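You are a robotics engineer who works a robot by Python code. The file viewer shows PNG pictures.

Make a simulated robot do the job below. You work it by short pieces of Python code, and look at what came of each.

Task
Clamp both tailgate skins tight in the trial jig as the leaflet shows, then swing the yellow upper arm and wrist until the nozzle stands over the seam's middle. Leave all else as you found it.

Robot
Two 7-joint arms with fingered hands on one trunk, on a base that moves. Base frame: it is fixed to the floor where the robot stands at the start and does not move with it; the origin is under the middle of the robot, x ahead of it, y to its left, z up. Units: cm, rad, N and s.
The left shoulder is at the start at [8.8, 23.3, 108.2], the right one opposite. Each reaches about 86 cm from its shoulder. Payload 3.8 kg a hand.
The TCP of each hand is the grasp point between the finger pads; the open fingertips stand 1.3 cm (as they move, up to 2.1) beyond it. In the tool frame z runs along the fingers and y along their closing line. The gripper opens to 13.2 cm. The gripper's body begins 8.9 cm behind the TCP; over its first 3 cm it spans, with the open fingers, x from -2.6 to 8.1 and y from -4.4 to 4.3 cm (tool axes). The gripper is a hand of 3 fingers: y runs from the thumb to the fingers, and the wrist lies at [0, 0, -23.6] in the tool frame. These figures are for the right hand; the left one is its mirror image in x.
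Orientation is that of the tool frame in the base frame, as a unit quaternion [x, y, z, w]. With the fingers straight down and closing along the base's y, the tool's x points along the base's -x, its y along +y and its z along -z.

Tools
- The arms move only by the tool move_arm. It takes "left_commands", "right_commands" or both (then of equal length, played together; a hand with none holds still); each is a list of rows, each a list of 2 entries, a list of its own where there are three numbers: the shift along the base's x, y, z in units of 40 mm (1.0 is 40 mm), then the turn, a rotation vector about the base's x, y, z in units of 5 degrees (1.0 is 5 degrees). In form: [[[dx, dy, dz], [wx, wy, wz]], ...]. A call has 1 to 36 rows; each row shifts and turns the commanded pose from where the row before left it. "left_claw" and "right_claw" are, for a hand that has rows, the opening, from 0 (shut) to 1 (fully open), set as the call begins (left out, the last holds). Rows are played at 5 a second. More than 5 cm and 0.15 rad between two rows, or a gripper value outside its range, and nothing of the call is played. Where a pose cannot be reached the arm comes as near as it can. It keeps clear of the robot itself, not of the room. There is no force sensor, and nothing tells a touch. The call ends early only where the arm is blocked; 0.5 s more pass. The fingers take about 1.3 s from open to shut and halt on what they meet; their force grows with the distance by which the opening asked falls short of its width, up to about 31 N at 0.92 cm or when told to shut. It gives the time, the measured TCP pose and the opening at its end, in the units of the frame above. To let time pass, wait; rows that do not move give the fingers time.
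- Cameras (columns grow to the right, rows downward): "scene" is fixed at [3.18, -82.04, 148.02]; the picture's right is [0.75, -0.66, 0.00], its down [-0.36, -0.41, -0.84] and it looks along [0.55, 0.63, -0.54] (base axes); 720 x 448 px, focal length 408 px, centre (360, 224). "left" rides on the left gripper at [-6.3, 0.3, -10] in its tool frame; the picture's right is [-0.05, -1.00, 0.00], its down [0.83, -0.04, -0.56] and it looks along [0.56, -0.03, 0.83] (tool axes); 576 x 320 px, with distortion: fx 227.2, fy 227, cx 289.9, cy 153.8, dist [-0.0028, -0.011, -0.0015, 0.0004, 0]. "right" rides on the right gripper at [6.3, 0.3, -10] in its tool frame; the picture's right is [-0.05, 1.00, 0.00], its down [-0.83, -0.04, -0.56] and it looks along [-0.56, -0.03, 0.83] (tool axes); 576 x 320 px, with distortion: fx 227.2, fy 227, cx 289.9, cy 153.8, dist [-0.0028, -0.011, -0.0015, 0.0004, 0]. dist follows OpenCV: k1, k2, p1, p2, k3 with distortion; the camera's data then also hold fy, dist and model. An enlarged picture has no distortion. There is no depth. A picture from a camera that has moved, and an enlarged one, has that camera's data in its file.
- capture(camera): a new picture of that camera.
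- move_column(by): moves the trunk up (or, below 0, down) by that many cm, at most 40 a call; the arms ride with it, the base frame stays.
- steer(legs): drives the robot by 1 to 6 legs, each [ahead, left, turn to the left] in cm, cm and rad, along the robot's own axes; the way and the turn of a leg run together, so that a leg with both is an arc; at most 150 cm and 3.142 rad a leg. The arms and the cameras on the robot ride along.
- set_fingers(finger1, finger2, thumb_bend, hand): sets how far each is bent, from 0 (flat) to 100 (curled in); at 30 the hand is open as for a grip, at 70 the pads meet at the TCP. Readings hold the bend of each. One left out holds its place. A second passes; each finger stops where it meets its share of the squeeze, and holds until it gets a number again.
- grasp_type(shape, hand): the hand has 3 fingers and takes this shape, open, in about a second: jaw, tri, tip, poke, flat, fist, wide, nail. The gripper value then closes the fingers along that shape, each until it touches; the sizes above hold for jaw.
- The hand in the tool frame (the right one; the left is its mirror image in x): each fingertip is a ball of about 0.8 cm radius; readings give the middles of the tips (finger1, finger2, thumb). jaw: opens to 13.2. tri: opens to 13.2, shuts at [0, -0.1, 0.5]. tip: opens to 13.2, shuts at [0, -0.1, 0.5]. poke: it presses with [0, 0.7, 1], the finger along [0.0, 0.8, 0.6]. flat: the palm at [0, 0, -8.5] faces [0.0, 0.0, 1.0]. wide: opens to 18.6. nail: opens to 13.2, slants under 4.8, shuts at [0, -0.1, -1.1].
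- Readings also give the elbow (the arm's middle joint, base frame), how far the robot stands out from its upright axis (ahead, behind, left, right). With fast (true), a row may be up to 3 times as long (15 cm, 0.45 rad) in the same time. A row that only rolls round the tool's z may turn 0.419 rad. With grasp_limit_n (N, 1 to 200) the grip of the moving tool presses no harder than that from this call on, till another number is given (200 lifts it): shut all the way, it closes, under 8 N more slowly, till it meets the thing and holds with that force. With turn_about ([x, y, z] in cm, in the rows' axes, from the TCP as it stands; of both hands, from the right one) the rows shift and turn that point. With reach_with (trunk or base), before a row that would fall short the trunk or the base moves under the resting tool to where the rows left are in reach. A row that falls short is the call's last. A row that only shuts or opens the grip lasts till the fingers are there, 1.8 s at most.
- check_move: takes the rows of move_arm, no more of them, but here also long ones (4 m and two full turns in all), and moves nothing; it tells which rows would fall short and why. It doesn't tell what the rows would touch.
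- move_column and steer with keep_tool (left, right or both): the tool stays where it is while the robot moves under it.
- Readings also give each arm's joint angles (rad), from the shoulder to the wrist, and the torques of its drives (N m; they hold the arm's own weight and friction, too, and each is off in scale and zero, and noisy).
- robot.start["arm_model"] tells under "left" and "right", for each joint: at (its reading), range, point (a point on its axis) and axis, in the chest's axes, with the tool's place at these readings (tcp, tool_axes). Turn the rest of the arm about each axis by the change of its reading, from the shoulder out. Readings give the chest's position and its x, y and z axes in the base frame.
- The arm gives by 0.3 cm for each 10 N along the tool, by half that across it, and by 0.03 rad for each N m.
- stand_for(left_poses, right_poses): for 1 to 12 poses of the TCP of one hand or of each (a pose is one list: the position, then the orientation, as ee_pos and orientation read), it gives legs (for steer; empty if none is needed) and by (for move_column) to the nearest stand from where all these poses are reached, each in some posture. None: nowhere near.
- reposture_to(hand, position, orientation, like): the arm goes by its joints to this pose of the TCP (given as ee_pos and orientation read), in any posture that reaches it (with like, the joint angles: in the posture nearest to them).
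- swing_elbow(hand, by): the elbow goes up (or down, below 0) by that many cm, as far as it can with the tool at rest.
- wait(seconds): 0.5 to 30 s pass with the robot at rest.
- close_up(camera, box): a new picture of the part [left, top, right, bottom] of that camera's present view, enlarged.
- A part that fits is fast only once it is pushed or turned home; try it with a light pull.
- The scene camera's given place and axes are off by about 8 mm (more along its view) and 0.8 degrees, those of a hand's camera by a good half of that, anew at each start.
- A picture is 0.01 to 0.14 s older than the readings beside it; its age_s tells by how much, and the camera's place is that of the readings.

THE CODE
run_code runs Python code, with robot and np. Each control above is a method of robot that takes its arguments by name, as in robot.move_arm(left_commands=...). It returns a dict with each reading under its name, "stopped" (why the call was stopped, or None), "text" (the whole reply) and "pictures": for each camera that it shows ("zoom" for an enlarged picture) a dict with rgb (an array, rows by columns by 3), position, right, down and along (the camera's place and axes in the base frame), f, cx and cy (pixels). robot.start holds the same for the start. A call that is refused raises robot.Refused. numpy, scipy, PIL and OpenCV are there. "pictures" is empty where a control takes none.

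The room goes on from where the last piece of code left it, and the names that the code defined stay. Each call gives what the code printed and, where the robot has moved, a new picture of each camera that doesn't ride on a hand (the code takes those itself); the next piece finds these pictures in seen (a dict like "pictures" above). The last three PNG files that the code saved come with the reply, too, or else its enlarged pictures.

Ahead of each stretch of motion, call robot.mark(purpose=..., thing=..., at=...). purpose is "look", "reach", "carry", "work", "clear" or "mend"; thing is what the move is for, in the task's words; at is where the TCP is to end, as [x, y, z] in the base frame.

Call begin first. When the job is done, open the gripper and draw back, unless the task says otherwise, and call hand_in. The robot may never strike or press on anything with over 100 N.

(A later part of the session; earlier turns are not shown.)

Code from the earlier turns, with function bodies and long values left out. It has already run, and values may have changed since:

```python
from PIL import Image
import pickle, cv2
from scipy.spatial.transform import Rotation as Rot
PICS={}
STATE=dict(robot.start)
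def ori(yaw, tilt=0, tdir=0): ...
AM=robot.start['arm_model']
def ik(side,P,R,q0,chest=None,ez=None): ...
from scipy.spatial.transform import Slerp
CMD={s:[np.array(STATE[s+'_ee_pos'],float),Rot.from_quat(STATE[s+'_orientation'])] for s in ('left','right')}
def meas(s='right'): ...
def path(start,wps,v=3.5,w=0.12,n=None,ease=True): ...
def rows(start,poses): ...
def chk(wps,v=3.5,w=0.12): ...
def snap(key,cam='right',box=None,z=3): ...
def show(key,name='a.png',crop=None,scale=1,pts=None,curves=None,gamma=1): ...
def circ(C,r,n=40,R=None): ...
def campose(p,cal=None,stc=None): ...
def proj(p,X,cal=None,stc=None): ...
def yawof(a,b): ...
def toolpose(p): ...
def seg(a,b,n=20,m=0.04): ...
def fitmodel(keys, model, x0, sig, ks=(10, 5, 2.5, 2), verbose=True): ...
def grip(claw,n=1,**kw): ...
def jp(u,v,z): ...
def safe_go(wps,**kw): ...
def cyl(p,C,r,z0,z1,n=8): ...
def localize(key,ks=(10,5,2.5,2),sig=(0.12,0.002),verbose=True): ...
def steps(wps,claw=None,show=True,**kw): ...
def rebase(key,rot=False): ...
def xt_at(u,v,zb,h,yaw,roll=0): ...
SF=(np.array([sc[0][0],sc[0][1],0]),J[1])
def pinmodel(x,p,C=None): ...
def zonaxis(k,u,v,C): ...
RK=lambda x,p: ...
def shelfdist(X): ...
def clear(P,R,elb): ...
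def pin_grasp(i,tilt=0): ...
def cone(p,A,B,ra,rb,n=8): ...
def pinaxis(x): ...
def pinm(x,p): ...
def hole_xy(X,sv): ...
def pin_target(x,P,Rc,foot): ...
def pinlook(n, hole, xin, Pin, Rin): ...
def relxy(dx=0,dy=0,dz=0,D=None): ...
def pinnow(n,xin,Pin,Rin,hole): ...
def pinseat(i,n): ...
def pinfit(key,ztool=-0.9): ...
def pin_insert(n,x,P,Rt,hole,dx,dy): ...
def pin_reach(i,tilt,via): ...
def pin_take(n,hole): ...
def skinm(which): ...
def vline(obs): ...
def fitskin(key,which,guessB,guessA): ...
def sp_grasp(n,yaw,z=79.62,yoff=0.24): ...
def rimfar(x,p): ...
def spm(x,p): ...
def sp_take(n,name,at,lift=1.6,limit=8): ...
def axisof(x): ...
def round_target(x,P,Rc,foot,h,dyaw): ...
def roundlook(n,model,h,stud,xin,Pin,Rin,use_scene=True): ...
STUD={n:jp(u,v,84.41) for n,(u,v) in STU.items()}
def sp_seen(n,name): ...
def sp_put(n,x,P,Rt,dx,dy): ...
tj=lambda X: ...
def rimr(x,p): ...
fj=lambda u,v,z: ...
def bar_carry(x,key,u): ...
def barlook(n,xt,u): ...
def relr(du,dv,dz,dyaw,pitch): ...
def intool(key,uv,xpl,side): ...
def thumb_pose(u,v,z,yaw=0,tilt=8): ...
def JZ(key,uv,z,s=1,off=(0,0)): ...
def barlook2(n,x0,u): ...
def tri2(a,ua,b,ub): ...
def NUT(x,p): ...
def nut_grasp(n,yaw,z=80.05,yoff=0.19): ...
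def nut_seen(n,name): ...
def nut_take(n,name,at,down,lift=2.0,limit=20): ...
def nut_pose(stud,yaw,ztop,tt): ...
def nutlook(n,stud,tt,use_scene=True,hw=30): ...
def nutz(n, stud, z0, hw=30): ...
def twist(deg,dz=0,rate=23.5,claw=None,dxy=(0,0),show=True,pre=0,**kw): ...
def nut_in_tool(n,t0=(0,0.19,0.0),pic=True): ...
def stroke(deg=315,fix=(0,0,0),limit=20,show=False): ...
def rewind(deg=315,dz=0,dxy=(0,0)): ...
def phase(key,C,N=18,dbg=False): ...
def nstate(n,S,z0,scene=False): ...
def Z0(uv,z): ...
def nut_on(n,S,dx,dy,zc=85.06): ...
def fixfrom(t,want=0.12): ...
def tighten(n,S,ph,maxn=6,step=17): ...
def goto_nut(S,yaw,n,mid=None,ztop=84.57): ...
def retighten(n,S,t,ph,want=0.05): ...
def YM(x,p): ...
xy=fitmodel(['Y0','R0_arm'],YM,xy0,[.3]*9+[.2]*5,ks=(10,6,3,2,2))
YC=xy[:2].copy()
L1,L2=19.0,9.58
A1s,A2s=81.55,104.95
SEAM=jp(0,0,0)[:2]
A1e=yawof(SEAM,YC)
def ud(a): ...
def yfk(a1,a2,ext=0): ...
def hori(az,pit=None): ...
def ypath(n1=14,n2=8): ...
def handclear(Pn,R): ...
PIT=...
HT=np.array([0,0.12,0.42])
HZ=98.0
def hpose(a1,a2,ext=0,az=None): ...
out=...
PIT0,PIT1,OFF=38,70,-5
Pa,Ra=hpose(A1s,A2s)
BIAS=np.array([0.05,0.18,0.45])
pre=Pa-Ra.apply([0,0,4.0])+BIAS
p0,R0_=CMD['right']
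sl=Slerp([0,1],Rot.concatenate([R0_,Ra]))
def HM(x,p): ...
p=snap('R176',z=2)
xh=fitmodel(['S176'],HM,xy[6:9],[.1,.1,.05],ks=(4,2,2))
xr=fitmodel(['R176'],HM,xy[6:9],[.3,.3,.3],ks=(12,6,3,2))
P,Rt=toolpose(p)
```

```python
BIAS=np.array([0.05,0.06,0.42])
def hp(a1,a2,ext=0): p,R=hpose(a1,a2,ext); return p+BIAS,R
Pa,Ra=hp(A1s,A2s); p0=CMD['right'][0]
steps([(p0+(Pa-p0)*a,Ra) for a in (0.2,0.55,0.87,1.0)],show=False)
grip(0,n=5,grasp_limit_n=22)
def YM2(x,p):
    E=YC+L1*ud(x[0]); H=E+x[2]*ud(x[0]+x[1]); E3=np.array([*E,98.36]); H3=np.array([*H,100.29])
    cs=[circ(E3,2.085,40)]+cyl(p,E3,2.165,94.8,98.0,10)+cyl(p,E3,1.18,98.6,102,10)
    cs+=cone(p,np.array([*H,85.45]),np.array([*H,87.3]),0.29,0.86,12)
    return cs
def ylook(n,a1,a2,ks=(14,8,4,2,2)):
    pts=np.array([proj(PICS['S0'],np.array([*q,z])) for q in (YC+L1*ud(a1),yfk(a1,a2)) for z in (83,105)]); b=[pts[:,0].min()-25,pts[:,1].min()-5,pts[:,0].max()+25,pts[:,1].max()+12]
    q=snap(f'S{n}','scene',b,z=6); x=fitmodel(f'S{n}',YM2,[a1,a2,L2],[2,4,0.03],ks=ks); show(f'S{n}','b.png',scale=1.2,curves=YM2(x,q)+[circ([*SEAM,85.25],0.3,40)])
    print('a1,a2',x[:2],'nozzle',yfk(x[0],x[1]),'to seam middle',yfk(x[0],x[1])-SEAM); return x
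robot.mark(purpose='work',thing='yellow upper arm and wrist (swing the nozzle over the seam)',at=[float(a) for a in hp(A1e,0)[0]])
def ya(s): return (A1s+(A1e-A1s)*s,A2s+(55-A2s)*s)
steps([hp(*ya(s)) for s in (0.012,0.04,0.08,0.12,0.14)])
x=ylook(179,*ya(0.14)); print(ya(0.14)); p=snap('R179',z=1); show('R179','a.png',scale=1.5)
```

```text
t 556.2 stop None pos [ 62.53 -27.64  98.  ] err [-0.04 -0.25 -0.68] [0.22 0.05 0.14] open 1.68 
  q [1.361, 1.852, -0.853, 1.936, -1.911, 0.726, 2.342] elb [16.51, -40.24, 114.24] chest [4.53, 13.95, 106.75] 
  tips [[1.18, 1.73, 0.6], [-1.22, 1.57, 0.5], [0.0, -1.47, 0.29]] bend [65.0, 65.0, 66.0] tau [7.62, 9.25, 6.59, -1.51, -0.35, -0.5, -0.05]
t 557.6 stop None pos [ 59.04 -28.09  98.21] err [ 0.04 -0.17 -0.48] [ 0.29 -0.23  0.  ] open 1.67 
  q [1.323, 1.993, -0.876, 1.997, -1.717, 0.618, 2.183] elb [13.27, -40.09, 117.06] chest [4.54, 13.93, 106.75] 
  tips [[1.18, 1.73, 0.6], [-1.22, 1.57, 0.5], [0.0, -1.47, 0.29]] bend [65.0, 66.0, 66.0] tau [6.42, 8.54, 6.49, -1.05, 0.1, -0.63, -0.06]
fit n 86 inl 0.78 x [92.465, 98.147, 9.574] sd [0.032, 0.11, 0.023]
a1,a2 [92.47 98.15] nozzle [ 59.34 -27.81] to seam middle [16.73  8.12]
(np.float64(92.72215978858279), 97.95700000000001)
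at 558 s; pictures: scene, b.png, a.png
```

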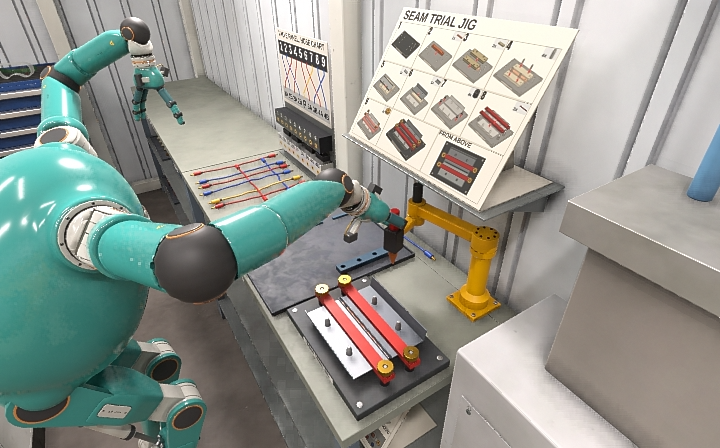

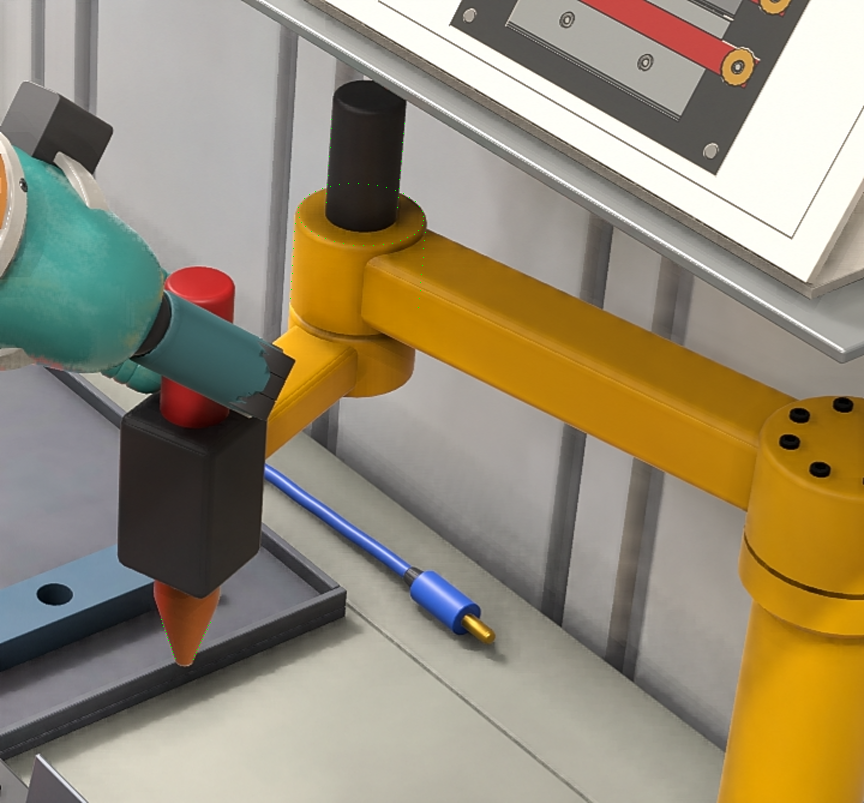

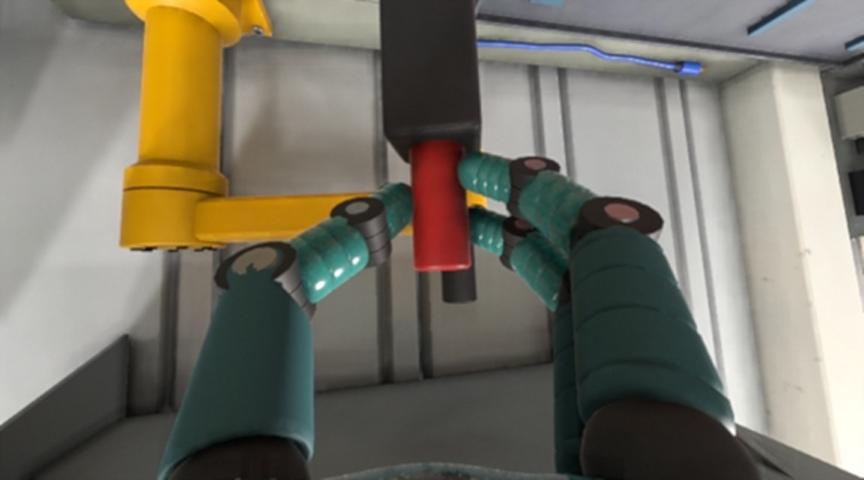

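```python
ss=[0.16,0.2,0.255,0.32,0.385,0.45,0.515,0.58,0.645,0.71,0.775,0.84,0.9,0.945,0.97]
W=[hp(*ya(s)) for s in ss]
t=robot.check_move(right_commands=rows(CMD['right'],W))['text']
if 'every row is in reach' not in t: print(t); raise SystemExit
steps(W)
x=ylook(180,*ya(0.97)); print(ya(0.97)); p=snap('R180',z=1); show('R180','a.png',scale=1.5)
```

```text
t 561.0 stop None pos [ 44.18 -43.62  98.28] err [ 0.15  0.26 -0.53] [ 0.59 -0.38  0.24] open 1.67 
  q [1.431, 2.162, -1.073, 1.492, -0.881, 1.3, 0.789] elb [8.66, -39.14, 119.74] chest [4.72, 14.06, 106.76] 
  tips [[1.17, 1.37, 0.45], [-1.24, 1.47, 0.38], [0.0, -1.38, 0.32]] bend [67.0, 66.0, 66.0] tau [1.43, 12.66, 3.64, -4.89, -1.75, 0.95, -0.03]
fit n 44 inl 0.48 x [157.014, 58.797, 9.542] sd [0.079, 0.172, 0.024]
a1,a2 [157.01  58.8 ] nozzle [ 44.32 -43.22] to seam middle [ 1.7  -7.28]
(np.float64(158.95710710660936), 56.4985)
at 561 s; pictures: scene, b.png, a.png
```

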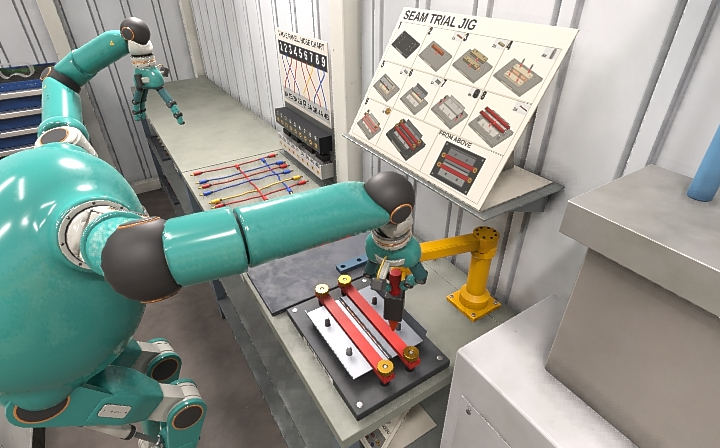

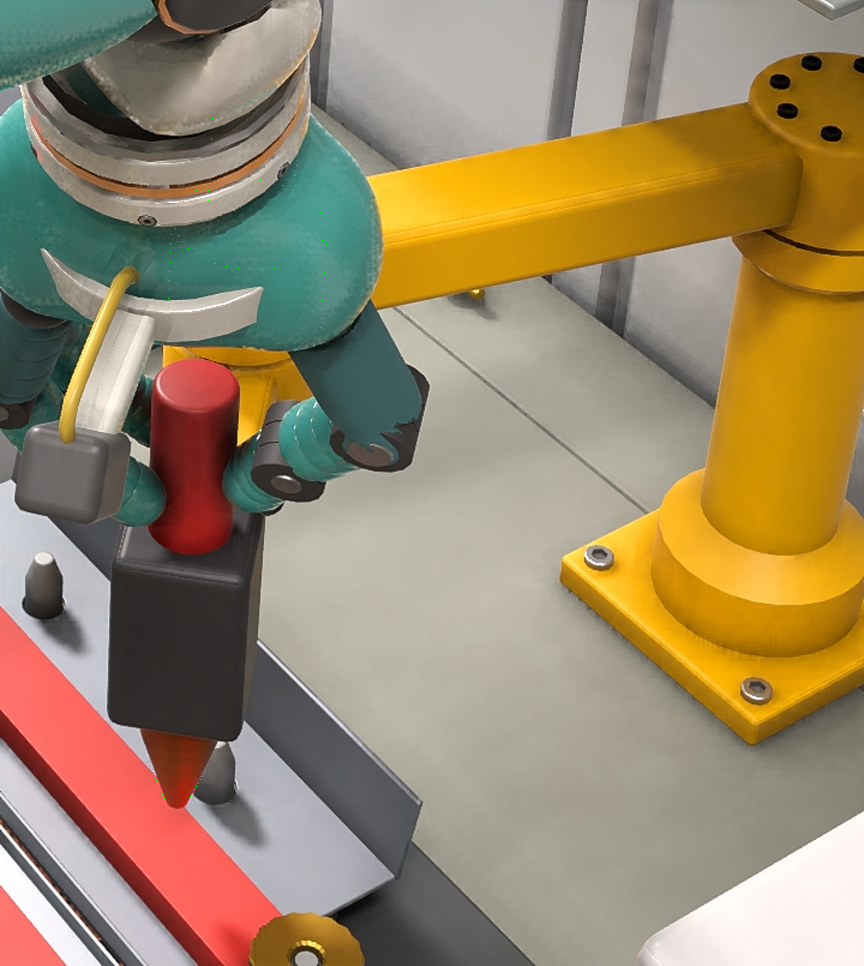

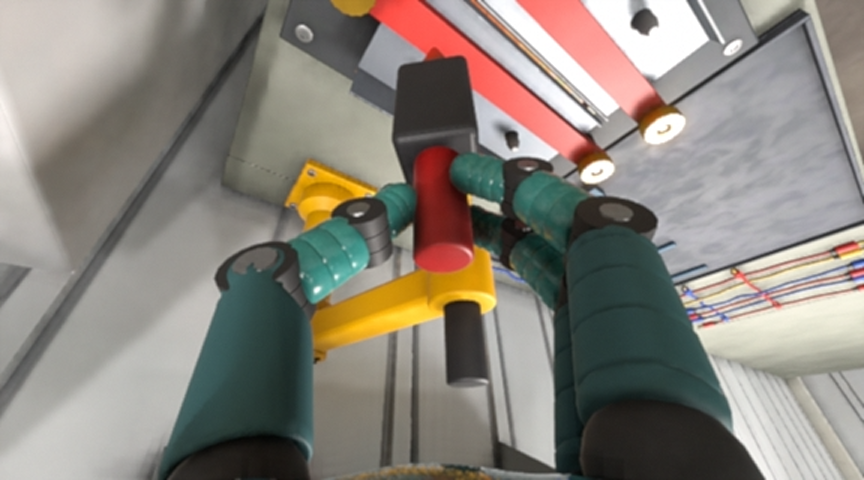

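```python
def beam(a1,w,zt,zb,p,r0=4,r1=15):
    o,_=campose(p); d=ud(a1); nrm=np.array([-d[1],d[0]]); s=np.sign((o[:2]-YC)@nrm); L=lambda sg,z:seg(np.array([*(YC+r0*d+sg*w*nrm),z]),np.array([*(YC+r1*d+sg*w*nrm),z]),24)
    return [L(-s,zt),L(s,zb)]
xb=fitmodel(['Y0'],lambda x,p:beam(81.55,x[0],x[1],x[2],p),[1.3,97.9,95.0],[.02,.3,.3],ks=(14,8,4,2,2))
xb2=fitmodel(['S179'],lambda x,p:beam(92.47,x[0],x[1],x[2],p),xb,[.02,.3,.3],ks=(14,8,4,2,2))
def YM3(x,p):
    H=YC+L1*ud(x[0])+x[2]*ud(x[0]+x[1]); cs=beam(x[0],*xb,p,4,x[3] if len(x)>3 else 13.5)
    return cs+cone(p,np.array([*H,85.45]),np.array([*H,87.3]),0.29,0.86,12)+[circ([*H,100.29],1.04,30)]+cyl(p,H,1.094,98.8,100,8)
x=fitmodel(['S180'],YM3,[157.5,58,L2],[2,4,0.02],ks=(14,8,4,2,2)); print(yfk(*x[:2]))
show('S180','b.png',scale=1.2,curves=YM3(x,PICS['S180'])); show('Y0','a.png',crop=(150,50,750,450),scale=1.6,curves=beam(81.55,*xb,PICS['Y0']))
```

```text
fit n 48 inl 1.0 x [1.299, 98.018, 95.299] sd [0.02, 0.019, 0.021]
fit n 48 inl 1.0 x [1.299, 98.003, 95.298] sd [0.02, 0.017, 0.019]
fit n 117 inl 0.8 x [156.667, 59.446, 9.592] sd [0.046, 0.096, 0.014]
[ 44.39 -43.15]
at 561 s; pictures: b.png, a.png
```

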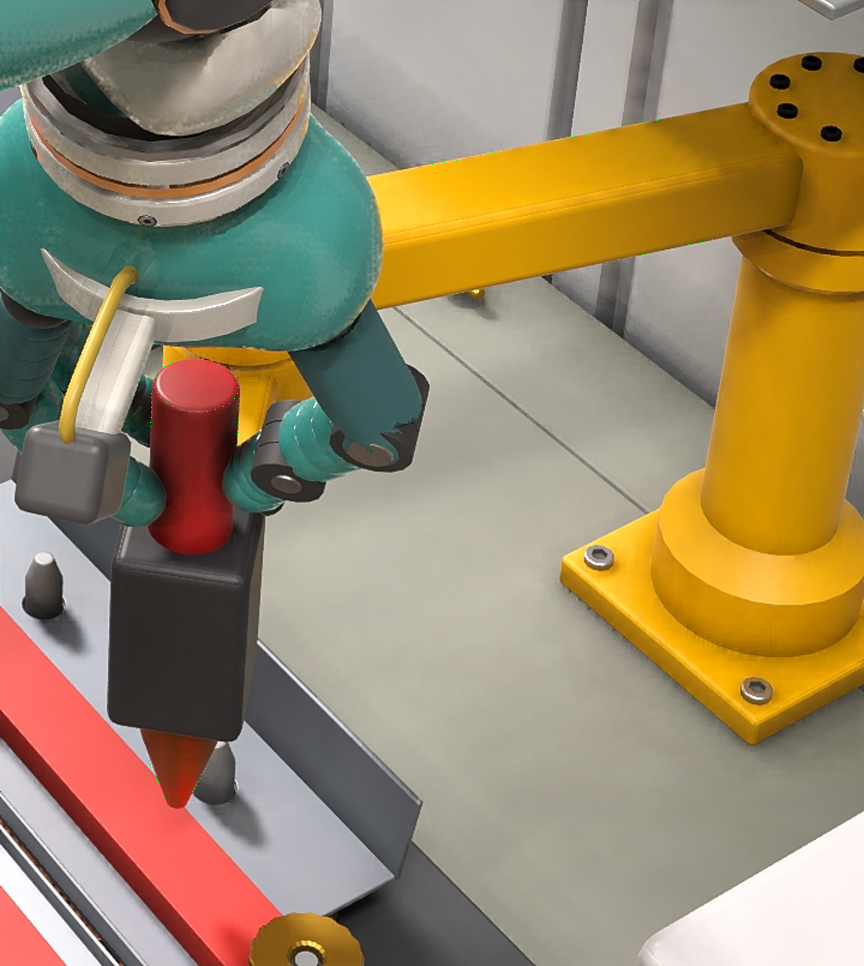

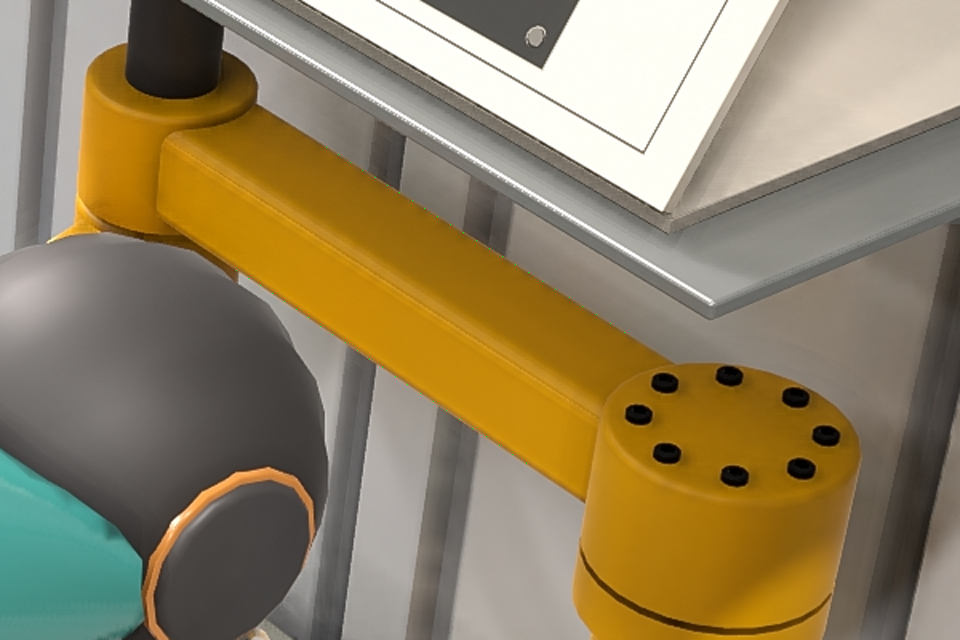

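```python
E=YC+L1*ud(156.6); print(np.linalg.norm(SEAM-E),yawof(SEAM,E)-156.6)
W=[hp(158.0,56.0)]+[hp(157.3,a,0.05) for a in (53,47,40,33,27,21.5,18)]
t=robot.check_move(right_commands=rows(CMD['right'],W))['text']
if 'every row is in reach' not in t: print(t); raise SystemExit
steps(W)
def ylook(n,a1,a2):
    q=snap(f'S{n}','scene',[345,215,505,345],z=6); x=fitmodel(f'S{n}',YM3,[a1,a2,L2],[1,4,0.02],ks=(14,8,4,2,2)); show(f'S{n}','b.png',scale=1.2,curves=YM3(x,q)+[circ([*SEAM,85.25],0.3,40)])
    N=YC+L1*ud(x[0])+x[2]*ud(x[0]+x[1]); print('a1,a2',x[:2],'nozzle',N,'jig',tj(np.array([*N,85.25]))); return x
x=ylook(181,156.6,19.5); p=snap('R181',z=2); show('R181','a.png')
```

```text
9.649262589126844 14.137647961103596
t 562.9 stop None pos [ 42.11 -37.09  98.32] err [-0.23 -0.15 -0.49] [ 0.17 -0.36 -0.05] open 1.64 
  q [1.288, 2.358, -0.904, 1.979, -1.115, 1.056, 1.885] elb [4.25, -36.57, 123.98] chest [4.64, 14.01, 106.84] 
  tips [[1.17, 1.37, 0.45], [-1.24, 1.47, 0.38], [0.0, -1.38, 0.32]] bend [67.0, 66.0, 66.0] tau [2.18, 7.81, 5.22, -3.13, 0.05, -0.02, 0.06]
fit n 78 inl 0.94 x [156.6, 20.015, 9.596] sd [0.052, 0.172, 0.014]
a1,a2 [156.6   20.01] nozzle [ 42.56 -36.92] jig [ 0.09 -0.98 85.25]
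at 563 s; pictures: scene, b.png, a.png
```

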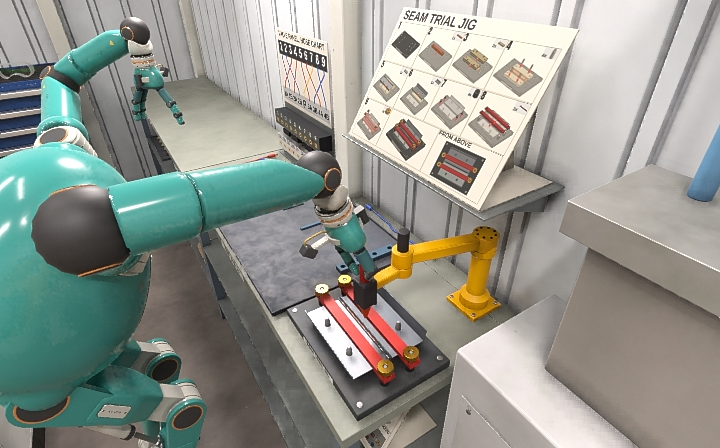

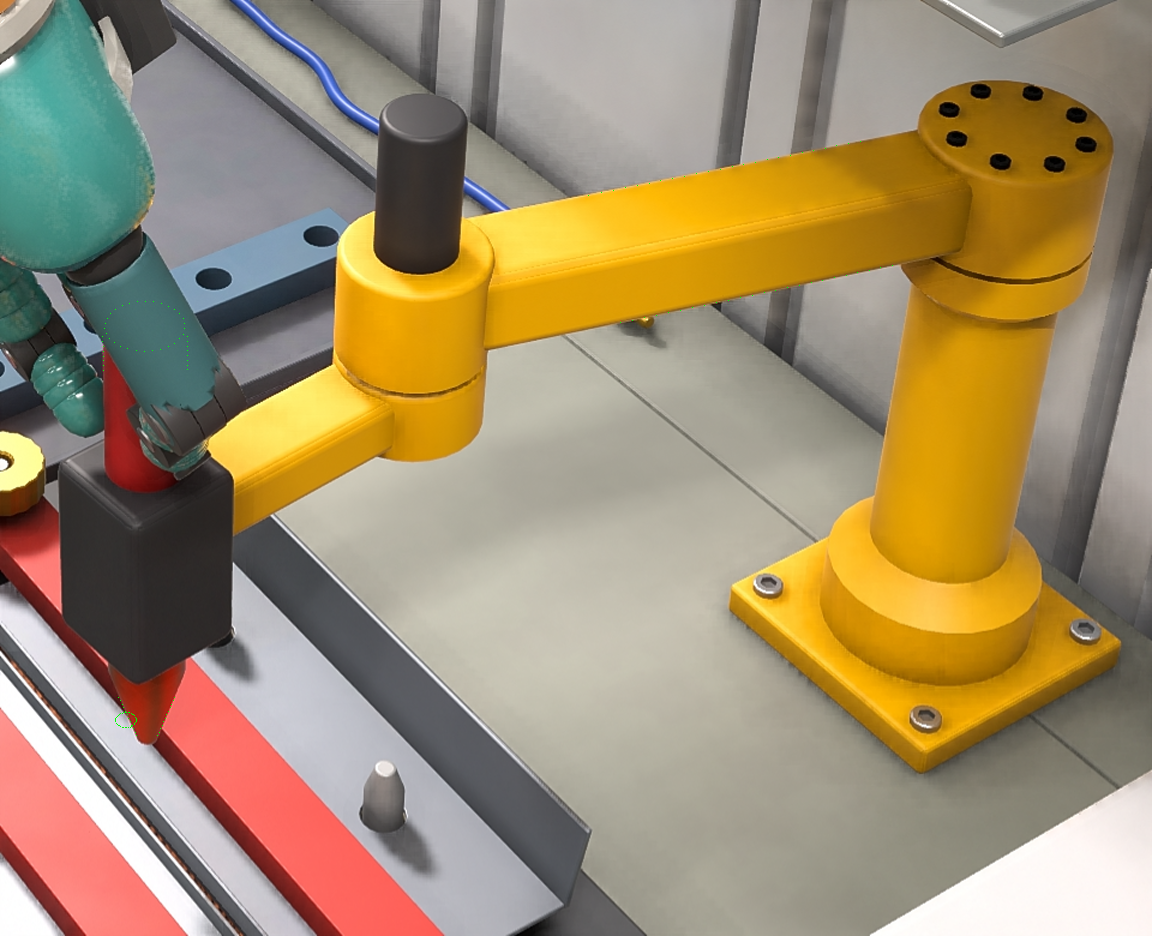

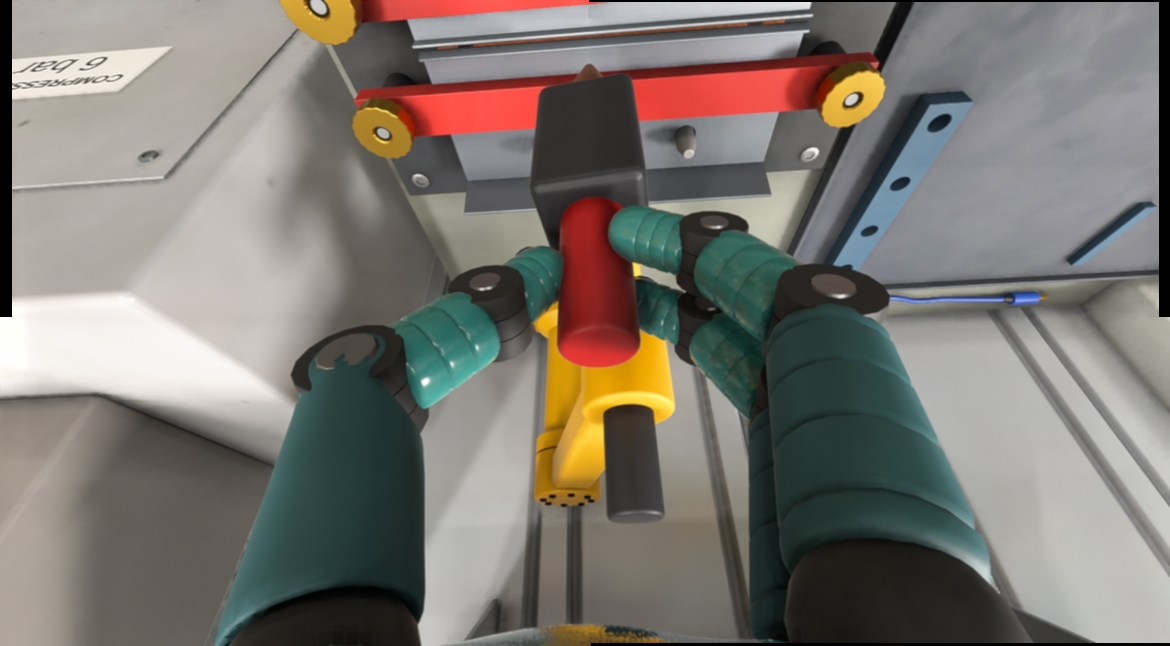

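```python
steps([hp(157.3,a,0.05) for a in (16.5,14,12.2)])
x=ylook(182,156.6,14.6); p=snap('R182',box=[150,0,440,107],z=4); show('R182','a.png')
```

```text
t 564.0 stop None pos [ 42.38 -36.14  98.31] err [-0.08 -0.18 -0.5 ] [0.14 0.11 0.23] open 1.65 
  q [1.264, 2.342, -0.85, 2.012, -1.166, 1.082, 2.056] elb [4.73, -36.52, 123.94] chest [4.62, 14.01, 106.84] 
  tips [[1.17, 1.37, 0.45], [-1.24, 1.47, 0.38], [0.0, -1.38, 0.32]] bend [67.0, 66.0, 66.0] tau [2.84, 7.71, 5.75, -3.19, -0.23, -0.75, 0.1]
fit n 79 inl 0.86 x [156.137, 15.616, 9.603] sd [0.054, 0.19, 0.013]
a1,a2 [156.14  15.62] nozzle [ 42.7  -35.97] jig [ 0.09 -0.02 85.25]
at 564 s; pictures: scene, b.png, a.png
```

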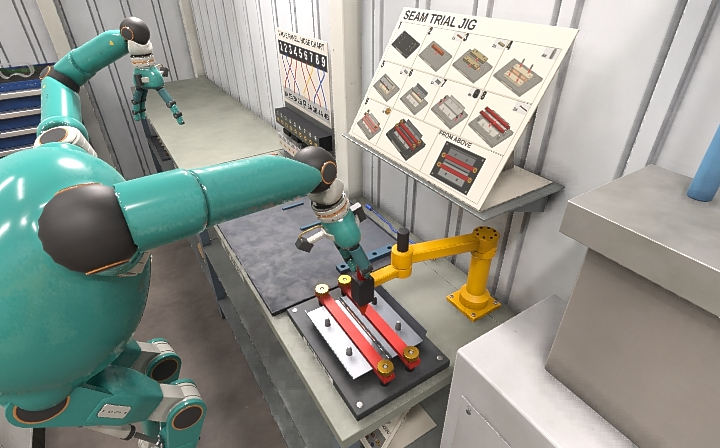

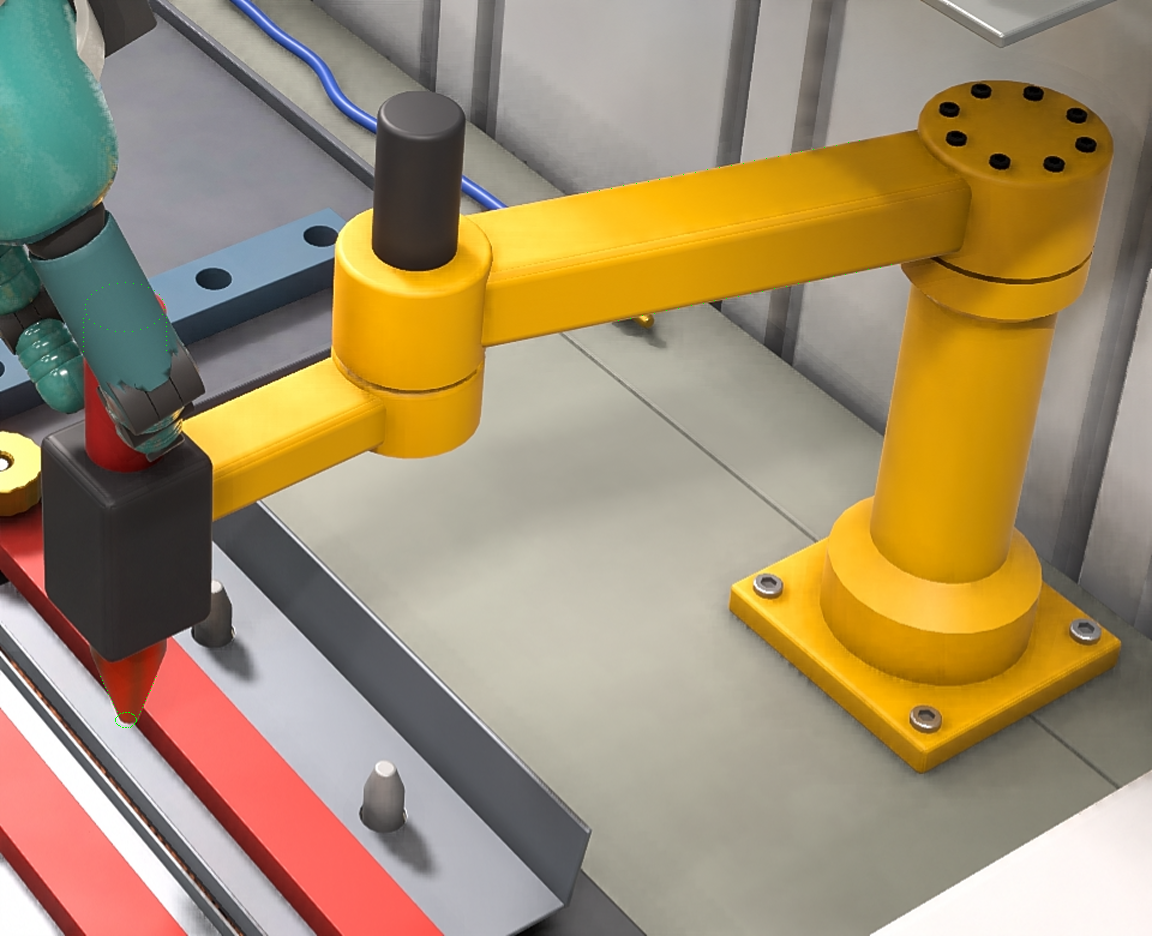

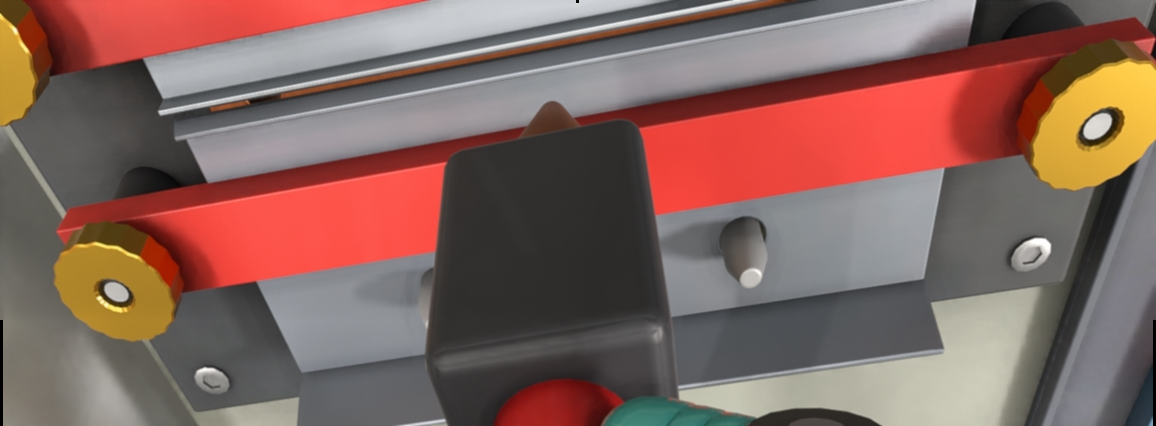

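```python
p0,R0_=CMD['right']; back=-R0_.apply([0,0,1.0]); Pend=p0+back*8+[-3,1,2.5]
robot.mark(purpose='clear',thing='red handle of the yellow arm',at=[float(a) for a in Pend])
W=[(p0,R0_),(p0,R0_)]+[(p0+back*a,R0_) for a in (0.8,2.6,5)]+[(p0+back*6.8+[-1.0,0.3,0.9],R0_),(p0+back*7.7+[-2.4,0.8,2.0],R0_),(Pend,R0_)]
t=robot.check_move(right_commands=rows(CMD['right'],W))['text']
if 'every row is in reach' not in t: print(t); raise SystemExit
steps(W,claw=7.5/13.2)
x=ylook(183,156.2,15.5); p=snap('R183',z=3); localize('R183'); show('R183','a.png',scale=0.75,curves=[circ([*SEAM,85.25],0.3,40)])
snap('F0','scene',[280,255,460,425],z=6); show('F0','c.png',scale=1.1)
```

```text
t 567.3 stop None pos [ 36.65 -34.39 108.38] err [-0.17 -0.16 -0.45] [ 0.14 -0.01  0.12] open 7.46 
  q [1.621, 2.405, -0.791, 2.004, -1.089, 1.489, 2.063] elb [0.77, -36.84, 122.17] chest [4.81, 14.0, 106.69] 
  tips [[1.24, 4.48, 0.48], [-1.16, 4.56, 0.61], [0.06, -4.6, 0.42]] bend [47.0, 47.0, 48.0] tau [0.68, 4.0, 4.71, -3.4, -0.16, -0.26, 0.03]
fit n 115 inl 0.8 x [156.131, 15.589, 9.615] sd [0.054, 0.171, 0.01]
a1,a2 [156.13  15.59] nozzle [ 42.69 -35.96] jig [ 0.07 -0.02 85.25]
fit n 827 inl 0.65 x [-0.172, 0.038, -0.099, 0.002, -0.003, -0.001] sd [0.022, 0.032, 0.02, 0.001, 0.001, 0.0]
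at 567 s; pictures: scene, b.png, a.png, c.png
```

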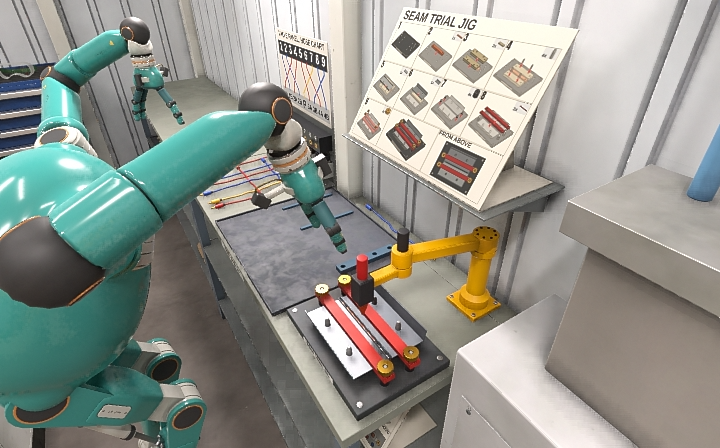

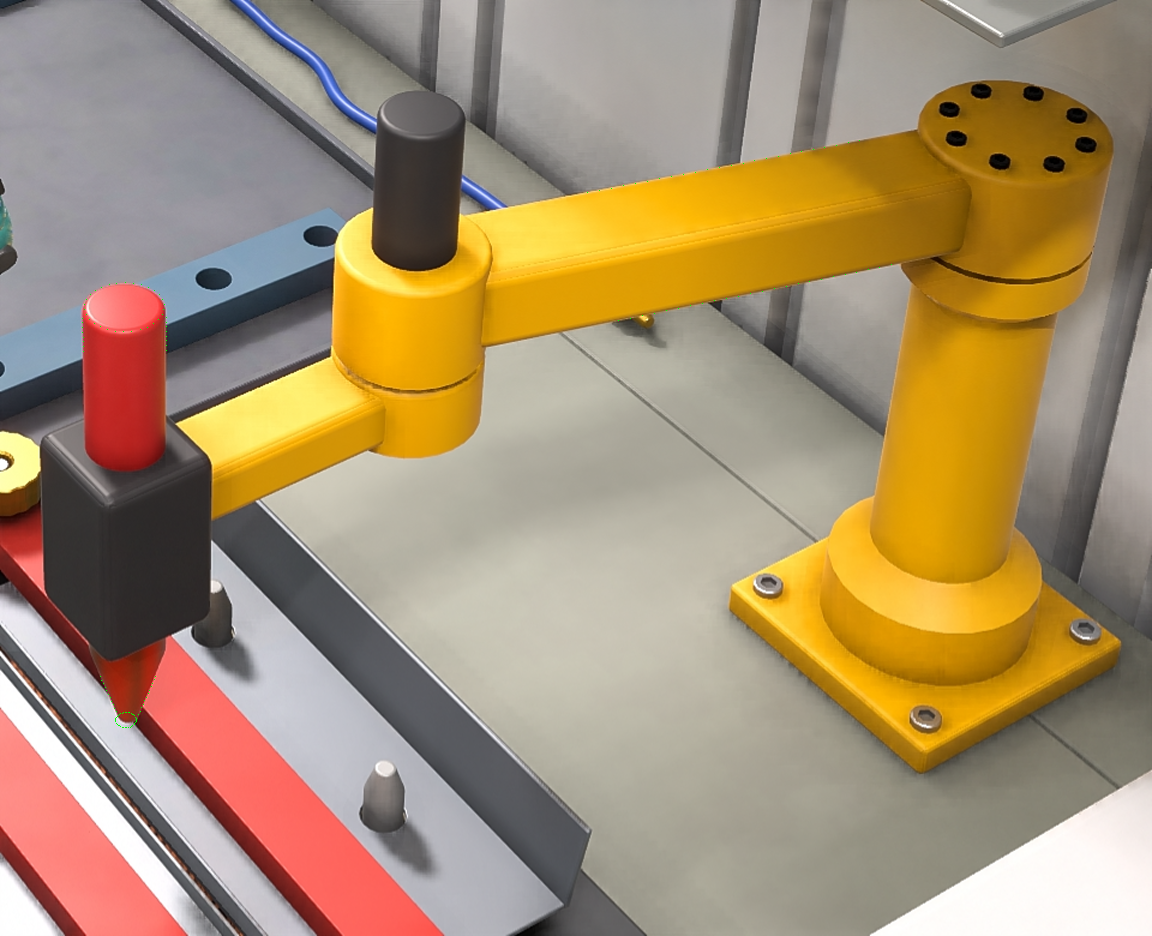

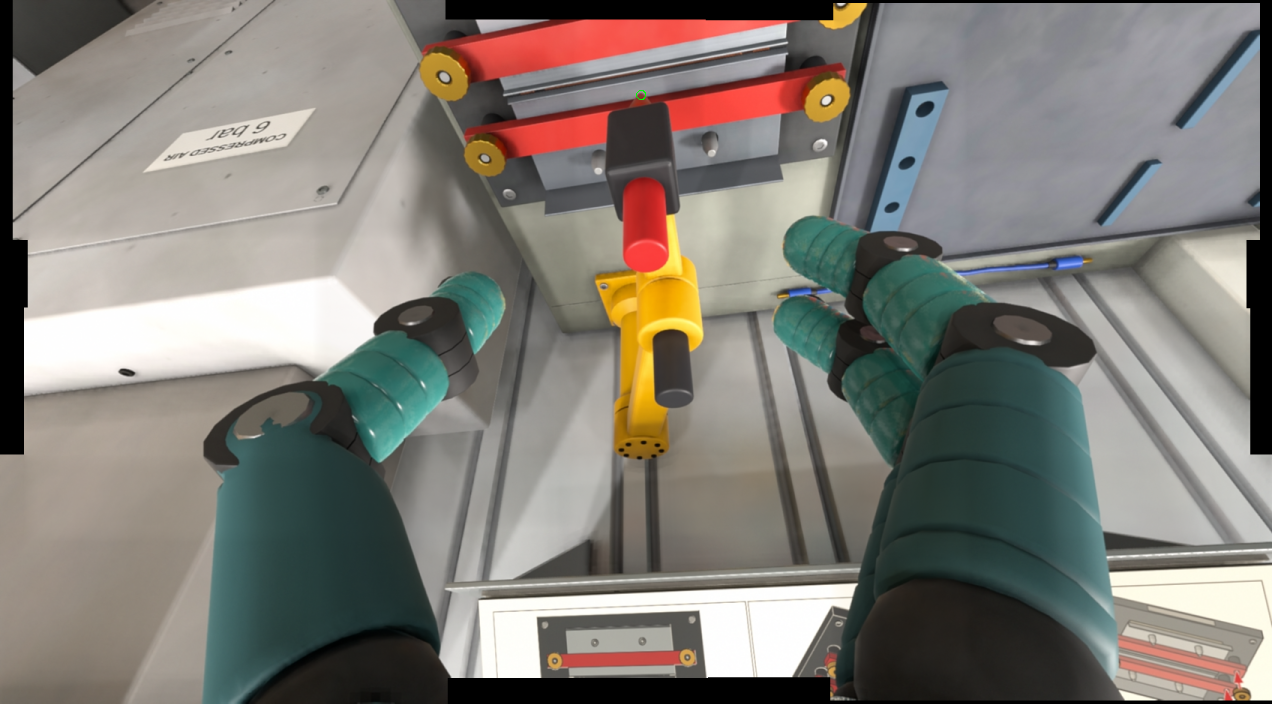

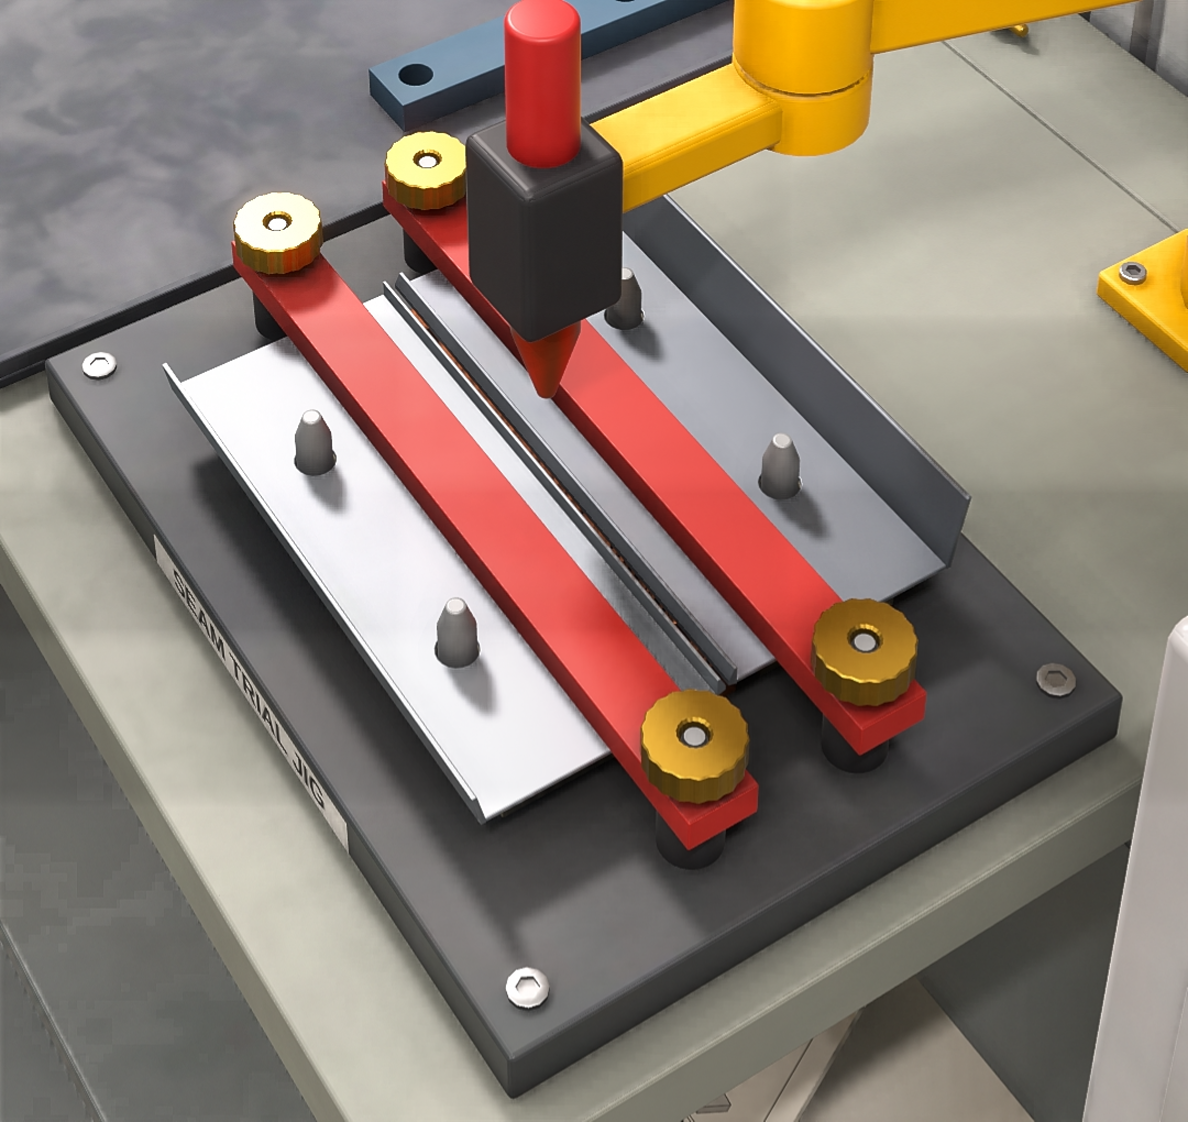

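```python
for i,k in enumerate(('SNR','SFR','SNL','SFL')):
    z=nutz(190+i,STUD[k],84.57,hw=24); print(k,phase(f'S{190+i}',[*STUD[k][:2],z[0]]))
a=robot.start['pictures']['scene']['rgb']; b=robot.capture(camera='scene')['pictures']['scene']['rgb']
Image.fromarray(cv2.resize(np.vstack([a,b]),None,fx=1.4,fy=1.4,interpolation=cv2.INTER_CUBIC)).save('a.png')
```

```text
nut top z 84.539 side 0.02 (hole only [84.48  0.01] 0.6 )
SNR (10.7, 0.024)
nut top z 84.562 side -0.006 (hole only [84.5   0.01] 0.625 )
SFR (18.2, 0.022)
nut top z 84.583 side 0.007 (hole only [84.57  0.01] 0.85 )
SNL (19.9, 0.022)
nut top z 84.582 side 0.024 (hole only [84.58  0.01] 0.7 )
SFL (5.1, 0.019)
at 567 s; pictures: b.png, a.png
```

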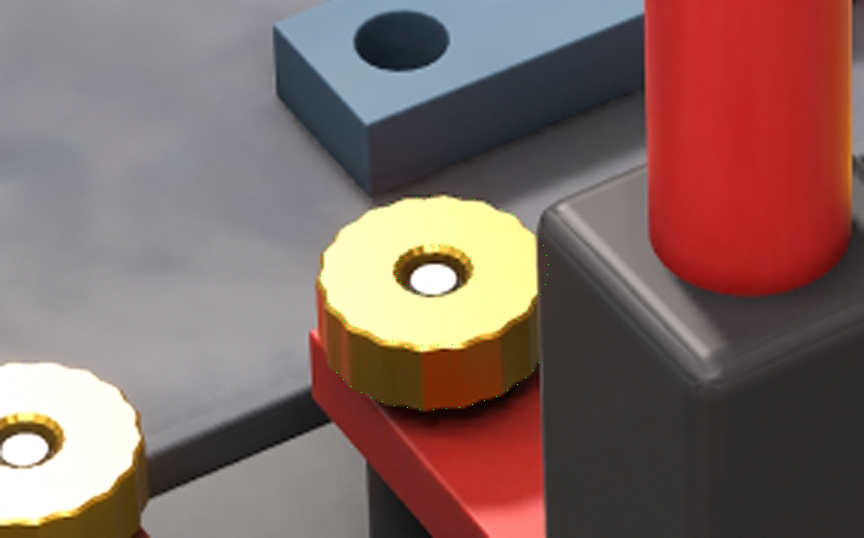

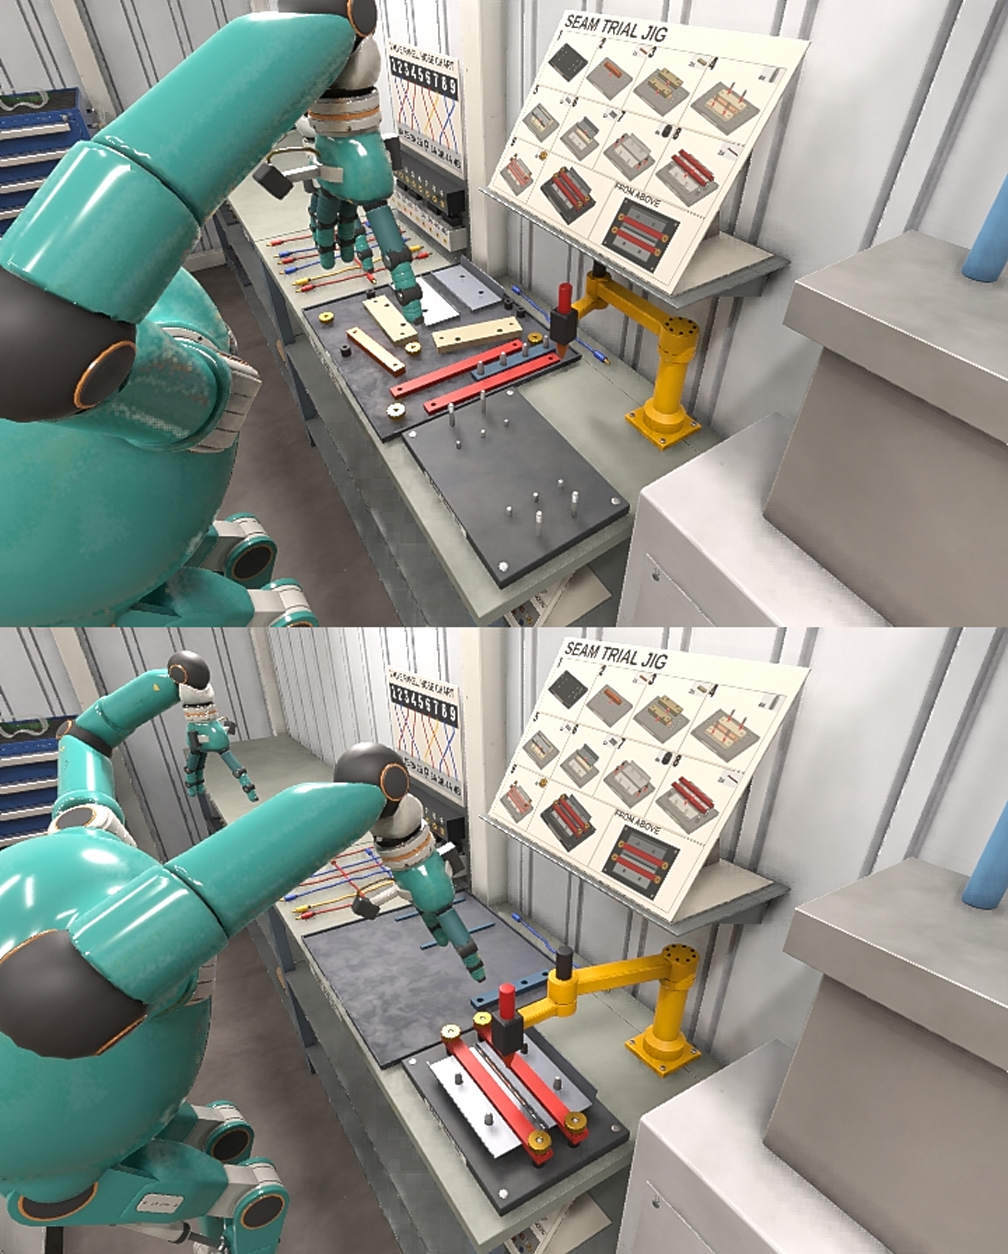

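Request:
hand_in()

```text
Handed in.
```

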